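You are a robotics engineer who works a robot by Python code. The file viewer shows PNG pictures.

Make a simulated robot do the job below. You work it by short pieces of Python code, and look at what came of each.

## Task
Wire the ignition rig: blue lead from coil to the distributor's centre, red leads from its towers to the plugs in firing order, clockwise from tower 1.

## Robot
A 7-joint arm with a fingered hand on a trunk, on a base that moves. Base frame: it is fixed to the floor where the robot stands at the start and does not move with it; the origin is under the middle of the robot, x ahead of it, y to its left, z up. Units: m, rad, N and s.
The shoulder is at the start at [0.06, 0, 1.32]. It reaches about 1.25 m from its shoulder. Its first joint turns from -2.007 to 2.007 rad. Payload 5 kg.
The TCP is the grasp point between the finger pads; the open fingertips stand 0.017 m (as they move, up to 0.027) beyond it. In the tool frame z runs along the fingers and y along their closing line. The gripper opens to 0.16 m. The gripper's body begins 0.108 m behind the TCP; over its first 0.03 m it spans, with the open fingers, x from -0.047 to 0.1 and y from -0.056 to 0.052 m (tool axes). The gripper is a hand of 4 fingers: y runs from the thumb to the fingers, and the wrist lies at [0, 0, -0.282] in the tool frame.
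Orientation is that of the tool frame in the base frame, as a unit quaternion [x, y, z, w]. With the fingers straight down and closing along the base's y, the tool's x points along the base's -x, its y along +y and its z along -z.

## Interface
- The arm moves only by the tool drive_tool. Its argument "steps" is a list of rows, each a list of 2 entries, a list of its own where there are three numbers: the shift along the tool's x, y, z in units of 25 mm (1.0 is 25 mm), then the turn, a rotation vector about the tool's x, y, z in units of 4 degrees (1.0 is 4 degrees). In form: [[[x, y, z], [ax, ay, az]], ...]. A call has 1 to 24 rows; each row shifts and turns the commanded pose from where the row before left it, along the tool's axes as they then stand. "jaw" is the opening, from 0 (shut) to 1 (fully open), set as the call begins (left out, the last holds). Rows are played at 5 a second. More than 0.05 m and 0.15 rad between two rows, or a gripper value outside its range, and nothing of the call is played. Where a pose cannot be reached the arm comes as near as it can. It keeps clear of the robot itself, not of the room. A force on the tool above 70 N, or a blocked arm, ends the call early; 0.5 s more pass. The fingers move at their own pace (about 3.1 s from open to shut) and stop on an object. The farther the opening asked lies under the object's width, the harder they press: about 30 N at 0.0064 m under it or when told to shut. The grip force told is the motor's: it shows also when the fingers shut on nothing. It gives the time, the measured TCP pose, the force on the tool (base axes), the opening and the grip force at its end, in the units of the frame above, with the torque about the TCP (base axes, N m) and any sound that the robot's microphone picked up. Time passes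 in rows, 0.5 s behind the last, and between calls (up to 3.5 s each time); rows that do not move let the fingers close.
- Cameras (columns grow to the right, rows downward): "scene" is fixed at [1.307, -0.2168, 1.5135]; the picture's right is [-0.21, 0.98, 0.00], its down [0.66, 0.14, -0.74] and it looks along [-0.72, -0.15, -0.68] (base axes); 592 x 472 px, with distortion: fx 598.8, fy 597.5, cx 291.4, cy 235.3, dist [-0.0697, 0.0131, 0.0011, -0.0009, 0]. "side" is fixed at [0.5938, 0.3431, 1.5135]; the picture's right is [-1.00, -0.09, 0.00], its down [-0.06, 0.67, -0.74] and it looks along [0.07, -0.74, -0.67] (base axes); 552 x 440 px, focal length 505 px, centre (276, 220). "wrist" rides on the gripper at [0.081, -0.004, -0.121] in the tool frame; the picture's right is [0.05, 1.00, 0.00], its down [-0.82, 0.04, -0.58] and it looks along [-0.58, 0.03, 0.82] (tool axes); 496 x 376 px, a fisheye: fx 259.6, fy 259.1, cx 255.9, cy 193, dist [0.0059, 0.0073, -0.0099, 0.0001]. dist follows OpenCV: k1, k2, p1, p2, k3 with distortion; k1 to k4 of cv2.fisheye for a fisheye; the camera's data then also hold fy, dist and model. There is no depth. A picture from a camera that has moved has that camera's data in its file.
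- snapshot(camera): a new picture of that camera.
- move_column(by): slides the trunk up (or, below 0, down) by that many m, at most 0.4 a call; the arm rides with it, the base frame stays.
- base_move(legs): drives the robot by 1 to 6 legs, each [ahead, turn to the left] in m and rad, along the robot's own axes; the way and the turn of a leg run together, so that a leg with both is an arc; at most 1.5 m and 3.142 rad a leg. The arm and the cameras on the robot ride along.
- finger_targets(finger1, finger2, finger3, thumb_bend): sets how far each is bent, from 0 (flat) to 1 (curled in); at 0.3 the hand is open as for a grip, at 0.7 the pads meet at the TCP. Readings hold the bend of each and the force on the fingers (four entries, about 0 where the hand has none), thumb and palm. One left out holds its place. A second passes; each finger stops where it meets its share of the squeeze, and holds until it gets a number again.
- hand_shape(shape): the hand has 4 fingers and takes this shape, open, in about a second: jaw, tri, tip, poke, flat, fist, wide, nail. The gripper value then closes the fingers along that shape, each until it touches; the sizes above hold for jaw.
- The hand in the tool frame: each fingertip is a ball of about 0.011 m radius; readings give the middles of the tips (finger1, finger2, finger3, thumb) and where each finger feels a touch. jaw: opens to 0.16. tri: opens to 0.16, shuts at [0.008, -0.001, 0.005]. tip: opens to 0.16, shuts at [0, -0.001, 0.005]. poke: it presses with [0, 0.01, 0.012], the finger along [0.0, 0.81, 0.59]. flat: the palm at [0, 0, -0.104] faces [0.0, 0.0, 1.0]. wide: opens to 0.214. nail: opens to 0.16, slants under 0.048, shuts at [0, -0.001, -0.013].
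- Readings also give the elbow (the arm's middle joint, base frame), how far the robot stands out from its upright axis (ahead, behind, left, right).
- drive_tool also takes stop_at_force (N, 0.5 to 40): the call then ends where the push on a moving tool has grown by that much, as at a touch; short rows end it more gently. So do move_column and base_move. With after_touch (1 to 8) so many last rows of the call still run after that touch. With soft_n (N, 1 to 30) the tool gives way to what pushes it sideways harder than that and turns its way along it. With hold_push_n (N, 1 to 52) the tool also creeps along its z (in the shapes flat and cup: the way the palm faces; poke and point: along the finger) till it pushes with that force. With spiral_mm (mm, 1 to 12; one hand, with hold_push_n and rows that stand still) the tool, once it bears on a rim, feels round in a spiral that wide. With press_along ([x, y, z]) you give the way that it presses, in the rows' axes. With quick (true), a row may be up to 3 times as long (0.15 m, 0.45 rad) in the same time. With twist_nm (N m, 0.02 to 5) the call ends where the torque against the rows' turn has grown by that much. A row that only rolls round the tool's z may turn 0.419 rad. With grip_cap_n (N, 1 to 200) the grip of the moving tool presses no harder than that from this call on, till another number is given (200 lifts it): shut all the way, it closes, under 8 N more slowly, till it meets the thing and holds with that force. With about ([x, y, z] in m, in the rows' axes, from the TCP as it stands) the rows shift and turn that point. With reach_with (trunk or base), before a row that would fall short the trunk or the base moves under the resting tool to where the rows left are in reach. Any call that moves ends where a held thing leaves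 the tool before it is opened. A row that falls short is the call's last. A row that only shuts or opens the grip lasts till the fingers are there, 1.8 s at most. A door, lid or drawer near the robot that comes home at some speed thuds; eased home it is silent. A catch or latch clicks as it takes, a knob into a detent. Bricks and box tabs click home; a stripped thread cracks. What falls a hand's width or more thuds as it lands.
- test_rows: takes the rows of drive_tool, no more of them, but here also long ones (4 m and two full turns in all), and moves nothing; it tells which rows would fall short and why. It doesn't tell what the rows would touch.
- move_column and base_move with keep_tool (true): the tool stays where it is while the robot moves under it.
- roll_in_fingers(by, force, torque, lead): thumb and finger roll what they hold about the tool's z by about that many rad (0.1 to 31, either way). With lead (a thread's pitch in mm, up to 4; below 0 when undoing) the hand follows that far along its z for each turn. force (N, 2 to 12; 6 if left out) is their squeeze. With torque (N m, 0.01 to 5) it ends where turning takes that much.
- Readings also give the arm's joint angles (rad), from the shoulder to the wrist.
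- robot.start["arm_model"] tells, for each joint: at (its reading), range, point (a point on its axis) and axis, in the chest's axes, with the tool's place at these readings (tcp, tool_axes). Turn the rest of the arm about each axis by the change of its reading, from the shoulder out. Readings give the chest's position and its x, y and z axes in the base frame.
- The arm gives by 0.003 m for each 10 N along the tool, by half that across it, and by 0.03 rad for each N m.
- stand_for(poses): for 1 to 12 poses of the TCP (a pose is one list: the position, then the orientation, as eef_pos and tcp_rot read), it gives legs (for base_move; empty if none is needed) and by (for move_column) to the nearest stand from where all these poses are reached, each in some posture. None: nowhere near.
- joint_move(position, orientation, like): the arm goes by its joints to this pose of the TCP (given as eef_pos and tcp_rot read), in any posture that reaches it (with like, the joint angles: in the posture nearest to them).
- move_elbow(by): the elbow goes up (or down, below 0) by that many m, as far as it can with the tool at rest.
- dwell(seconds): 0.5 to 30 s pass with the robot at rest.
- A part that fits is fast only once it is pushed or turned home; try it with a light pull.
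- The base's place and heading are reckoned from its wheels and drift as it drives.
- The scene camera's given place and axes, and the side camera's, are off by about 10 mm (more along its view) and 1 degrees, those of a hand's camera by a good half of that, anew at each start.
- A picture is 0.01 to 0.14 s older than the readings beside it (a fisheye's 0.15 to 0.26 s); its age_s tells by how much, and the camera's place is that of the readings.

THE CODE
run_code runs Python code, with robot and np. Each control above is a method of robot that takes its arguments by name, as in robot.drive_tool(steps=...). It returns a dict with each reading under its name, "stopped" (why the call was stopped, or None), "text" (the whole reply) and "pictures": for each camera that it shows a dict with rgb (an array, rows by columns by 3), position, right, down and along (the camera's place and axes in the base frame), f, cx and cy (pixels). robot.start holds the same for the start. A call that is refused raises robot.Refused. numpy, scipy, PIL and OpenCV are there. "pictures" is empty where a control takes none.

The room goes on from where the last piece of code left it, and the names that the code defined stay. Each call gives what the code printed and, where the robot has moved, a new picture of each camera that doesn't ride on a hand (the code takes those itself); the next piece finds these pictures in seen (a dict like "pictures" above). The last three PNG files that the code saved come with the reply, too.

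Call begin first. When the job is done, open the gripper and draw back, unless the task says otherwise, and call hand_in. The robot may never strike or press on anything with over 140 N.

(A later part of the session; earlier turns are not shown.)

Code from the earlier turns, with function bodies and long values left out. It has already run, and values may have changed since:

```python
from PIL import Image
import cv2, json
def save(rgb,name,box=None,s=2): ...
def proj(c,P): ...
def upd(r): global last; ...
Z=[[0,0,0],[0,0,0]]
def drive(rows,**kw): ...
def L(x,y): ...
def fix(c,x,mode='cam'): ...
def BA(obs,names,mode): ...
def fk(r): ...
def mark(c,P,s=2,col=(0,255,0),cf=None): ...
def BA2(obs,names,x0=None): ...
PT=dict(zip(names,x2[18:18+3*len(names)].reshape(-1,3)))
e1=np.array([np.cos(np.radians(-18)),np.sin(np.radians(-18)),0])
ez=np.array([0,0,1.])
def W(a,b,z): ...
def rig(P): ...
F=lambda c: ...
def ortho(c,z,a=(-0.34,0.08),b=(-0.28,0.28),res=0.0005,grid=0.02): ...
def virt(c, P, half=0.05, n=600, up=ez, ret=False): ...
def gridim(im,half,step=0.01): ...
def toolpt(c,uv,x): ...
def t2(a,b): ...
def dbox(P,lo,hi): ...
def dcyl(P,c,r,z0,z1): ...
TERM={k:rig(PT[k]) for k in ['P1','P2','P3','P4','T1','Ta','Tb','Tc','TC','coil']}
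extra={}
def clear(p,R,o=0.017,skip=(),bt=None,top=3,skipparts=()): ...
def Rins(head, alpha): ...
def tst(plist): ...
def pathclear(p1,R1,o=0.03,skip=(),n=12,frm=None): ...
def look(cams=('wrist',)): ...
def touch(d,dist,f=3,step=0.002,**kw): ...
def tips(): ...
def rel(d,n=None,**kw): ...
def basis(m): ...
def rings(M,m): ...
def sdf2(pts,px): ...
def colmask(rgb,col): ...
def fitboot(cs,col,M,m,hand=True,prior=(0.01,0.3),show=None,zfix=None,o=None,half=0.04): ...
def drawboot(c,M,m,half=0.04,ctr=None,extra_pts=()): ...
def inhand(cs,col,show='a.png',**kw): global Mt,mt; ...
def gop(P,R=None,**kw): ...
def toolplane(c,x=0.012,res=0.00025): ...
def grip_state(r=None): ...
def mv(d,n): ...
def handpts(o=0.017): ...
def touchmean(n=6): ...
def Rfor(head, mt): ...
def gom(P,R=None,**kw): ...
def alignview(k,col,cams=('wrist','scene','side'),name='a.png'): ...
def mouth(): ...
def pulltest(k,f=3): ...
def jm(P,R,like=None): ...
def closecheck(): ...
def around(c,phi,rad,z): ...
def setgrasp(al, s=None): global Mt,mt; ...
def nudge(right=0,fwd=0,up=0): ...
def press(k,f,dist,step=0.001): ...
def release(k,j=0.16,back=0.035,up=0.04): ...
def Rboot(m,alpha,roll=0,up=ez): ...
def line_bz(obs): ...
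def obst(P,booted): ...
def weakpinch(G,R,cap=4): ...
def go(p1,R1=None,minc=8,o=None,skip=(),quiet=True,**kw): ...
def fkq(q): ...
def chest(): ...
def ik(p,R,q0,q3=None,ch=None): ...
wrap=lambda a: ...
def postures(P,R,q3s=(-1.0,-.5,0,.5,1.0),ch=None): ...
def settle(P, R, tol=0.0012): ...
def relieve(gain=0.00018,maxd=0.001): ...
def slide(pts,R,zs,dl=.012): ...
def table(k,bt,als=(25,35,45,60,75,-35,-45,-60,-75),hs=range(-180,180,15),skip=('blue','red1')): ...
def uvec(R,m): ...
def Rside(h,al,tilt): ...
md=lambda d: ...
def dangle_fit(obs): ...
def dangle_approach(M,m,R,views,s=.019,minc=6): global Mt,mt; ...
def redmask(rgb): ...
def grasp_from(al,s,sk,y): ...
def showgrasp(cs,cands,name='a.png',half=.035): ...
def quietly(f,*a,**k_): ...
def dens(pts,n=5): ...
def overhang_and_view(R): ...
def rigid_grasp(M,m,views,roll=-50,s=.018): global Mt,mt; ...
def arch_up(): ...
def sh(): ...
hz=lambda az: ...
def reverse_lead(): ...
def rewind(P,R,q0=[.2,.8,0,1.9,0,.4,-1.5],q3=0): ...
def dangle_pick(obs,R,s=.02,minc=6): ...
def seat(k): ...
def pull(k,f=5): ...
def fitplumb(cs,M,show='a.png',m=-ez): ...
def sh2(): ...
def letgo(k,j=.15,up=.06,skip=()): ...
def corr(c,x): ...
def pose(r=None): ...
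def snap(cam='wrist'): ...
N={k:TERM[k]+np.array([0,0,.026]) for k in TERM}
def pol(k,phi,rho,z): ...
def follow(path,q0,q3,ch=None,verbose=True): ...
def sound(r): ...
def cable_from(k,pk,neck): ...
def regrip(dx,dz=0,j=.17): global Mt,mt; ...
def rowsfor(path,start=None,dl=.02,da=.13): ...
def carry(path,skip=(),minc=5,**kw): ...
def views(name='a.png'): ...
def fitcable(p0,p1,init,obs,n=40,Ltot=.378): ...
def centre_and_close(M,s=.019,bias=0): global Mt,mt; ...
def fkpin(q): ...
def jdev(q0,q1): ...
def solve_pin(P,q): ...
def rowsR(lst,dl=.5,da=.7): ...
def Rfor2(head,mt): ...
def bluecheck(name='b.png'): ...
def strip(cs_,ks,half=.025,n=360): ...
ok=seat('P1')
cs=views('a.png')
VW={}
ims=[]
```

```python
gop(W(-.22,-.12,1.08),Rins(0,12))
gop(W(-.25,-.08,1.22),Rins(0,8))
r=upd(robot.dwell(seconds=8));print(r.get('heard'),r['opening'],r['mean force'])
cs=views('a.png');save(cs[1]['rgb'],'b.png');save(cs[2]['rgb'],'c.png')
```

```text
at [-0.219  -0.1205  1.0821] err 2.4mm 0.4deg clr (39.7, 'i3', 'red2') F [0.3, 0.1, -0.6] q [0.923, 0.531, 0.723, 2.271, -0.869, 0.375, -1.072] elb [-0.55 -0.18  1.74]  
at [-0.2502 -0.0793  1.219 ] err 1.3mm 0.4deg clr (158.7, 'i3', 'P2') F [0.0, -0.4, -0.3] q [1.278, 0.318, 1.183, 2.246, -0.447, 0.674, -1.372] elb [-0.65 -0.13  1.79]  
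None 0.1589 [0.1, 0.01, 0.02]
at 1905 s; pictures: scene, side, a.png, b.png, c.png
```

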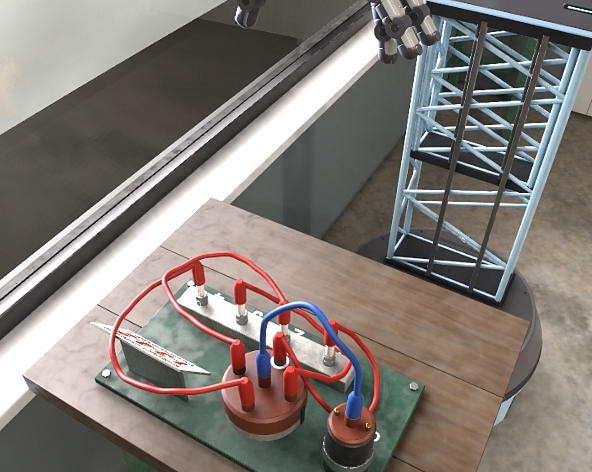

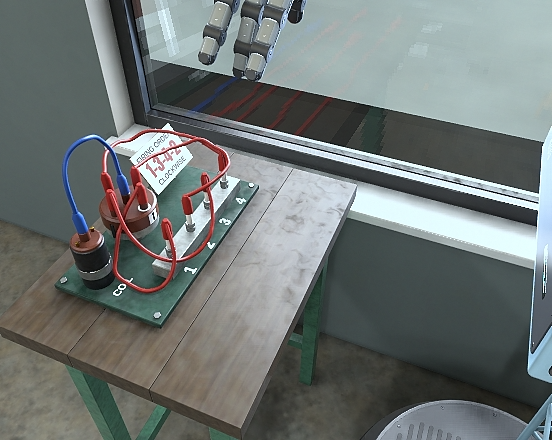

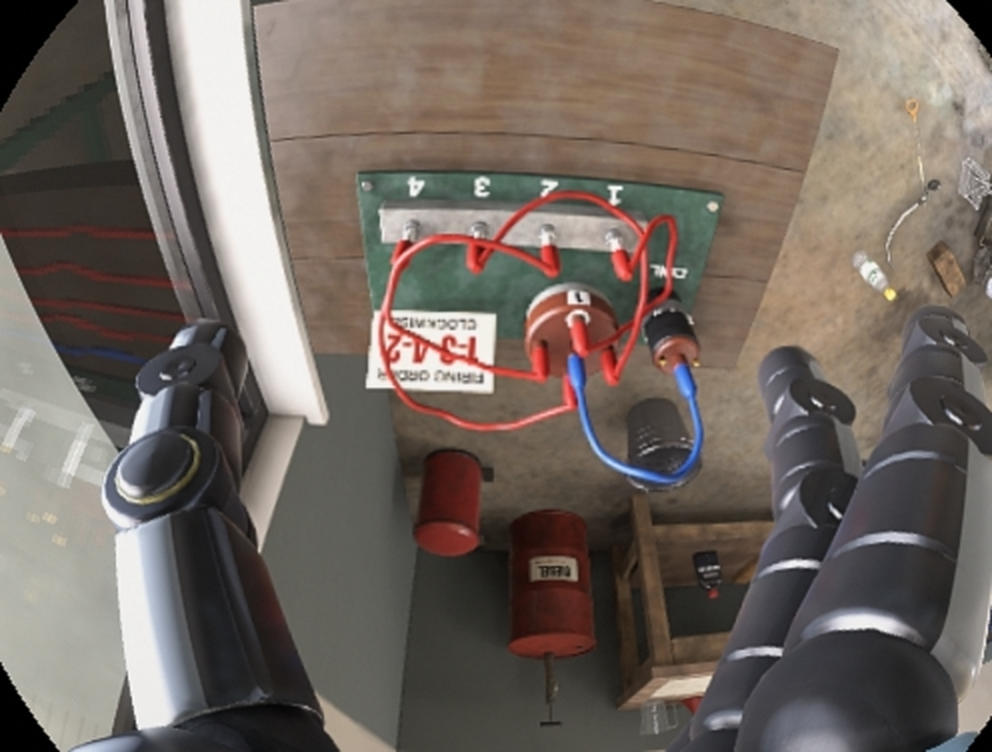

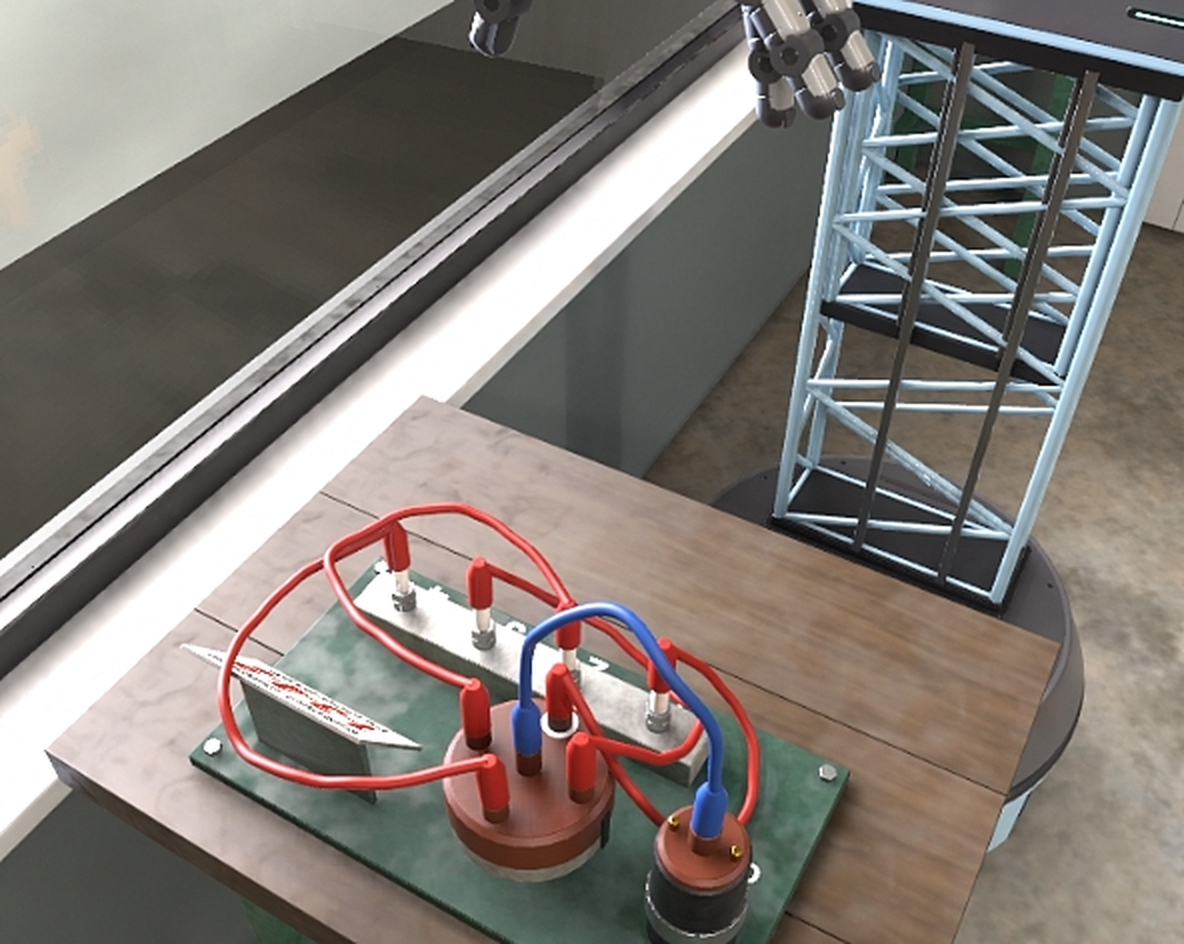

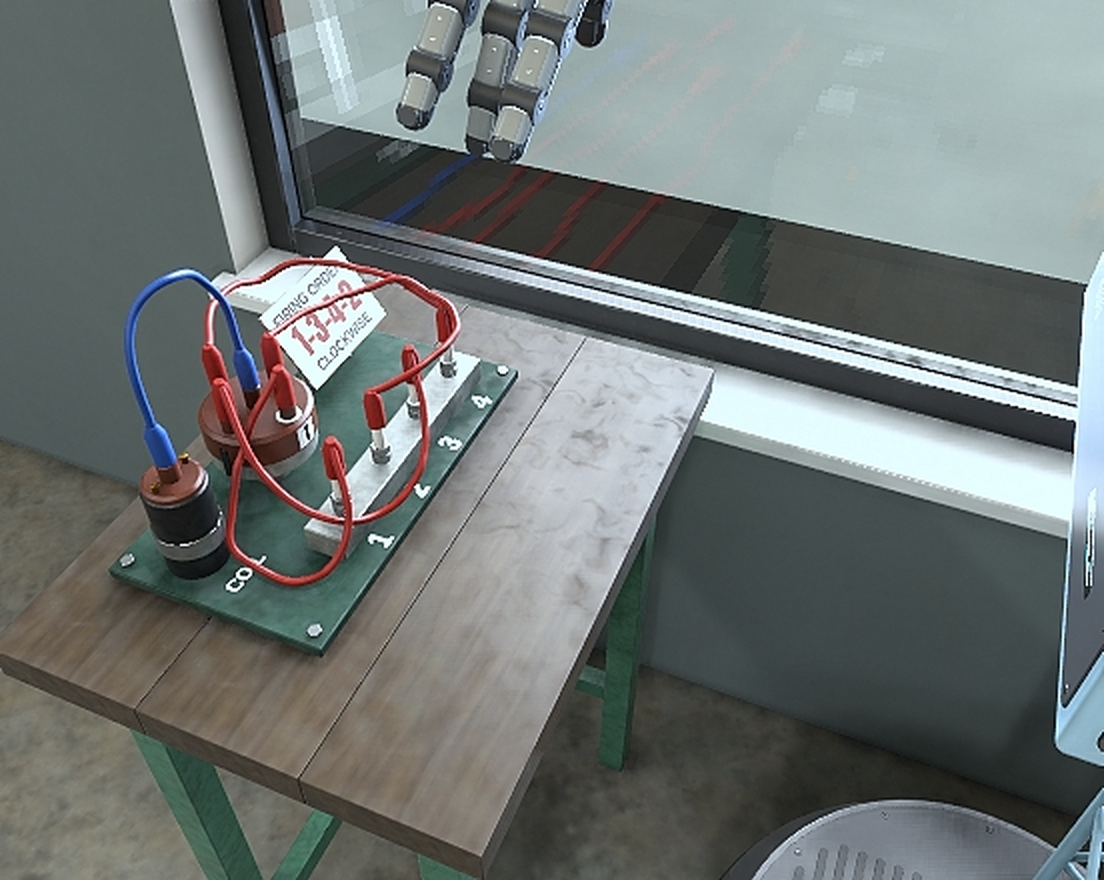

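Request:
hand_in()

```text
Handed in.
```

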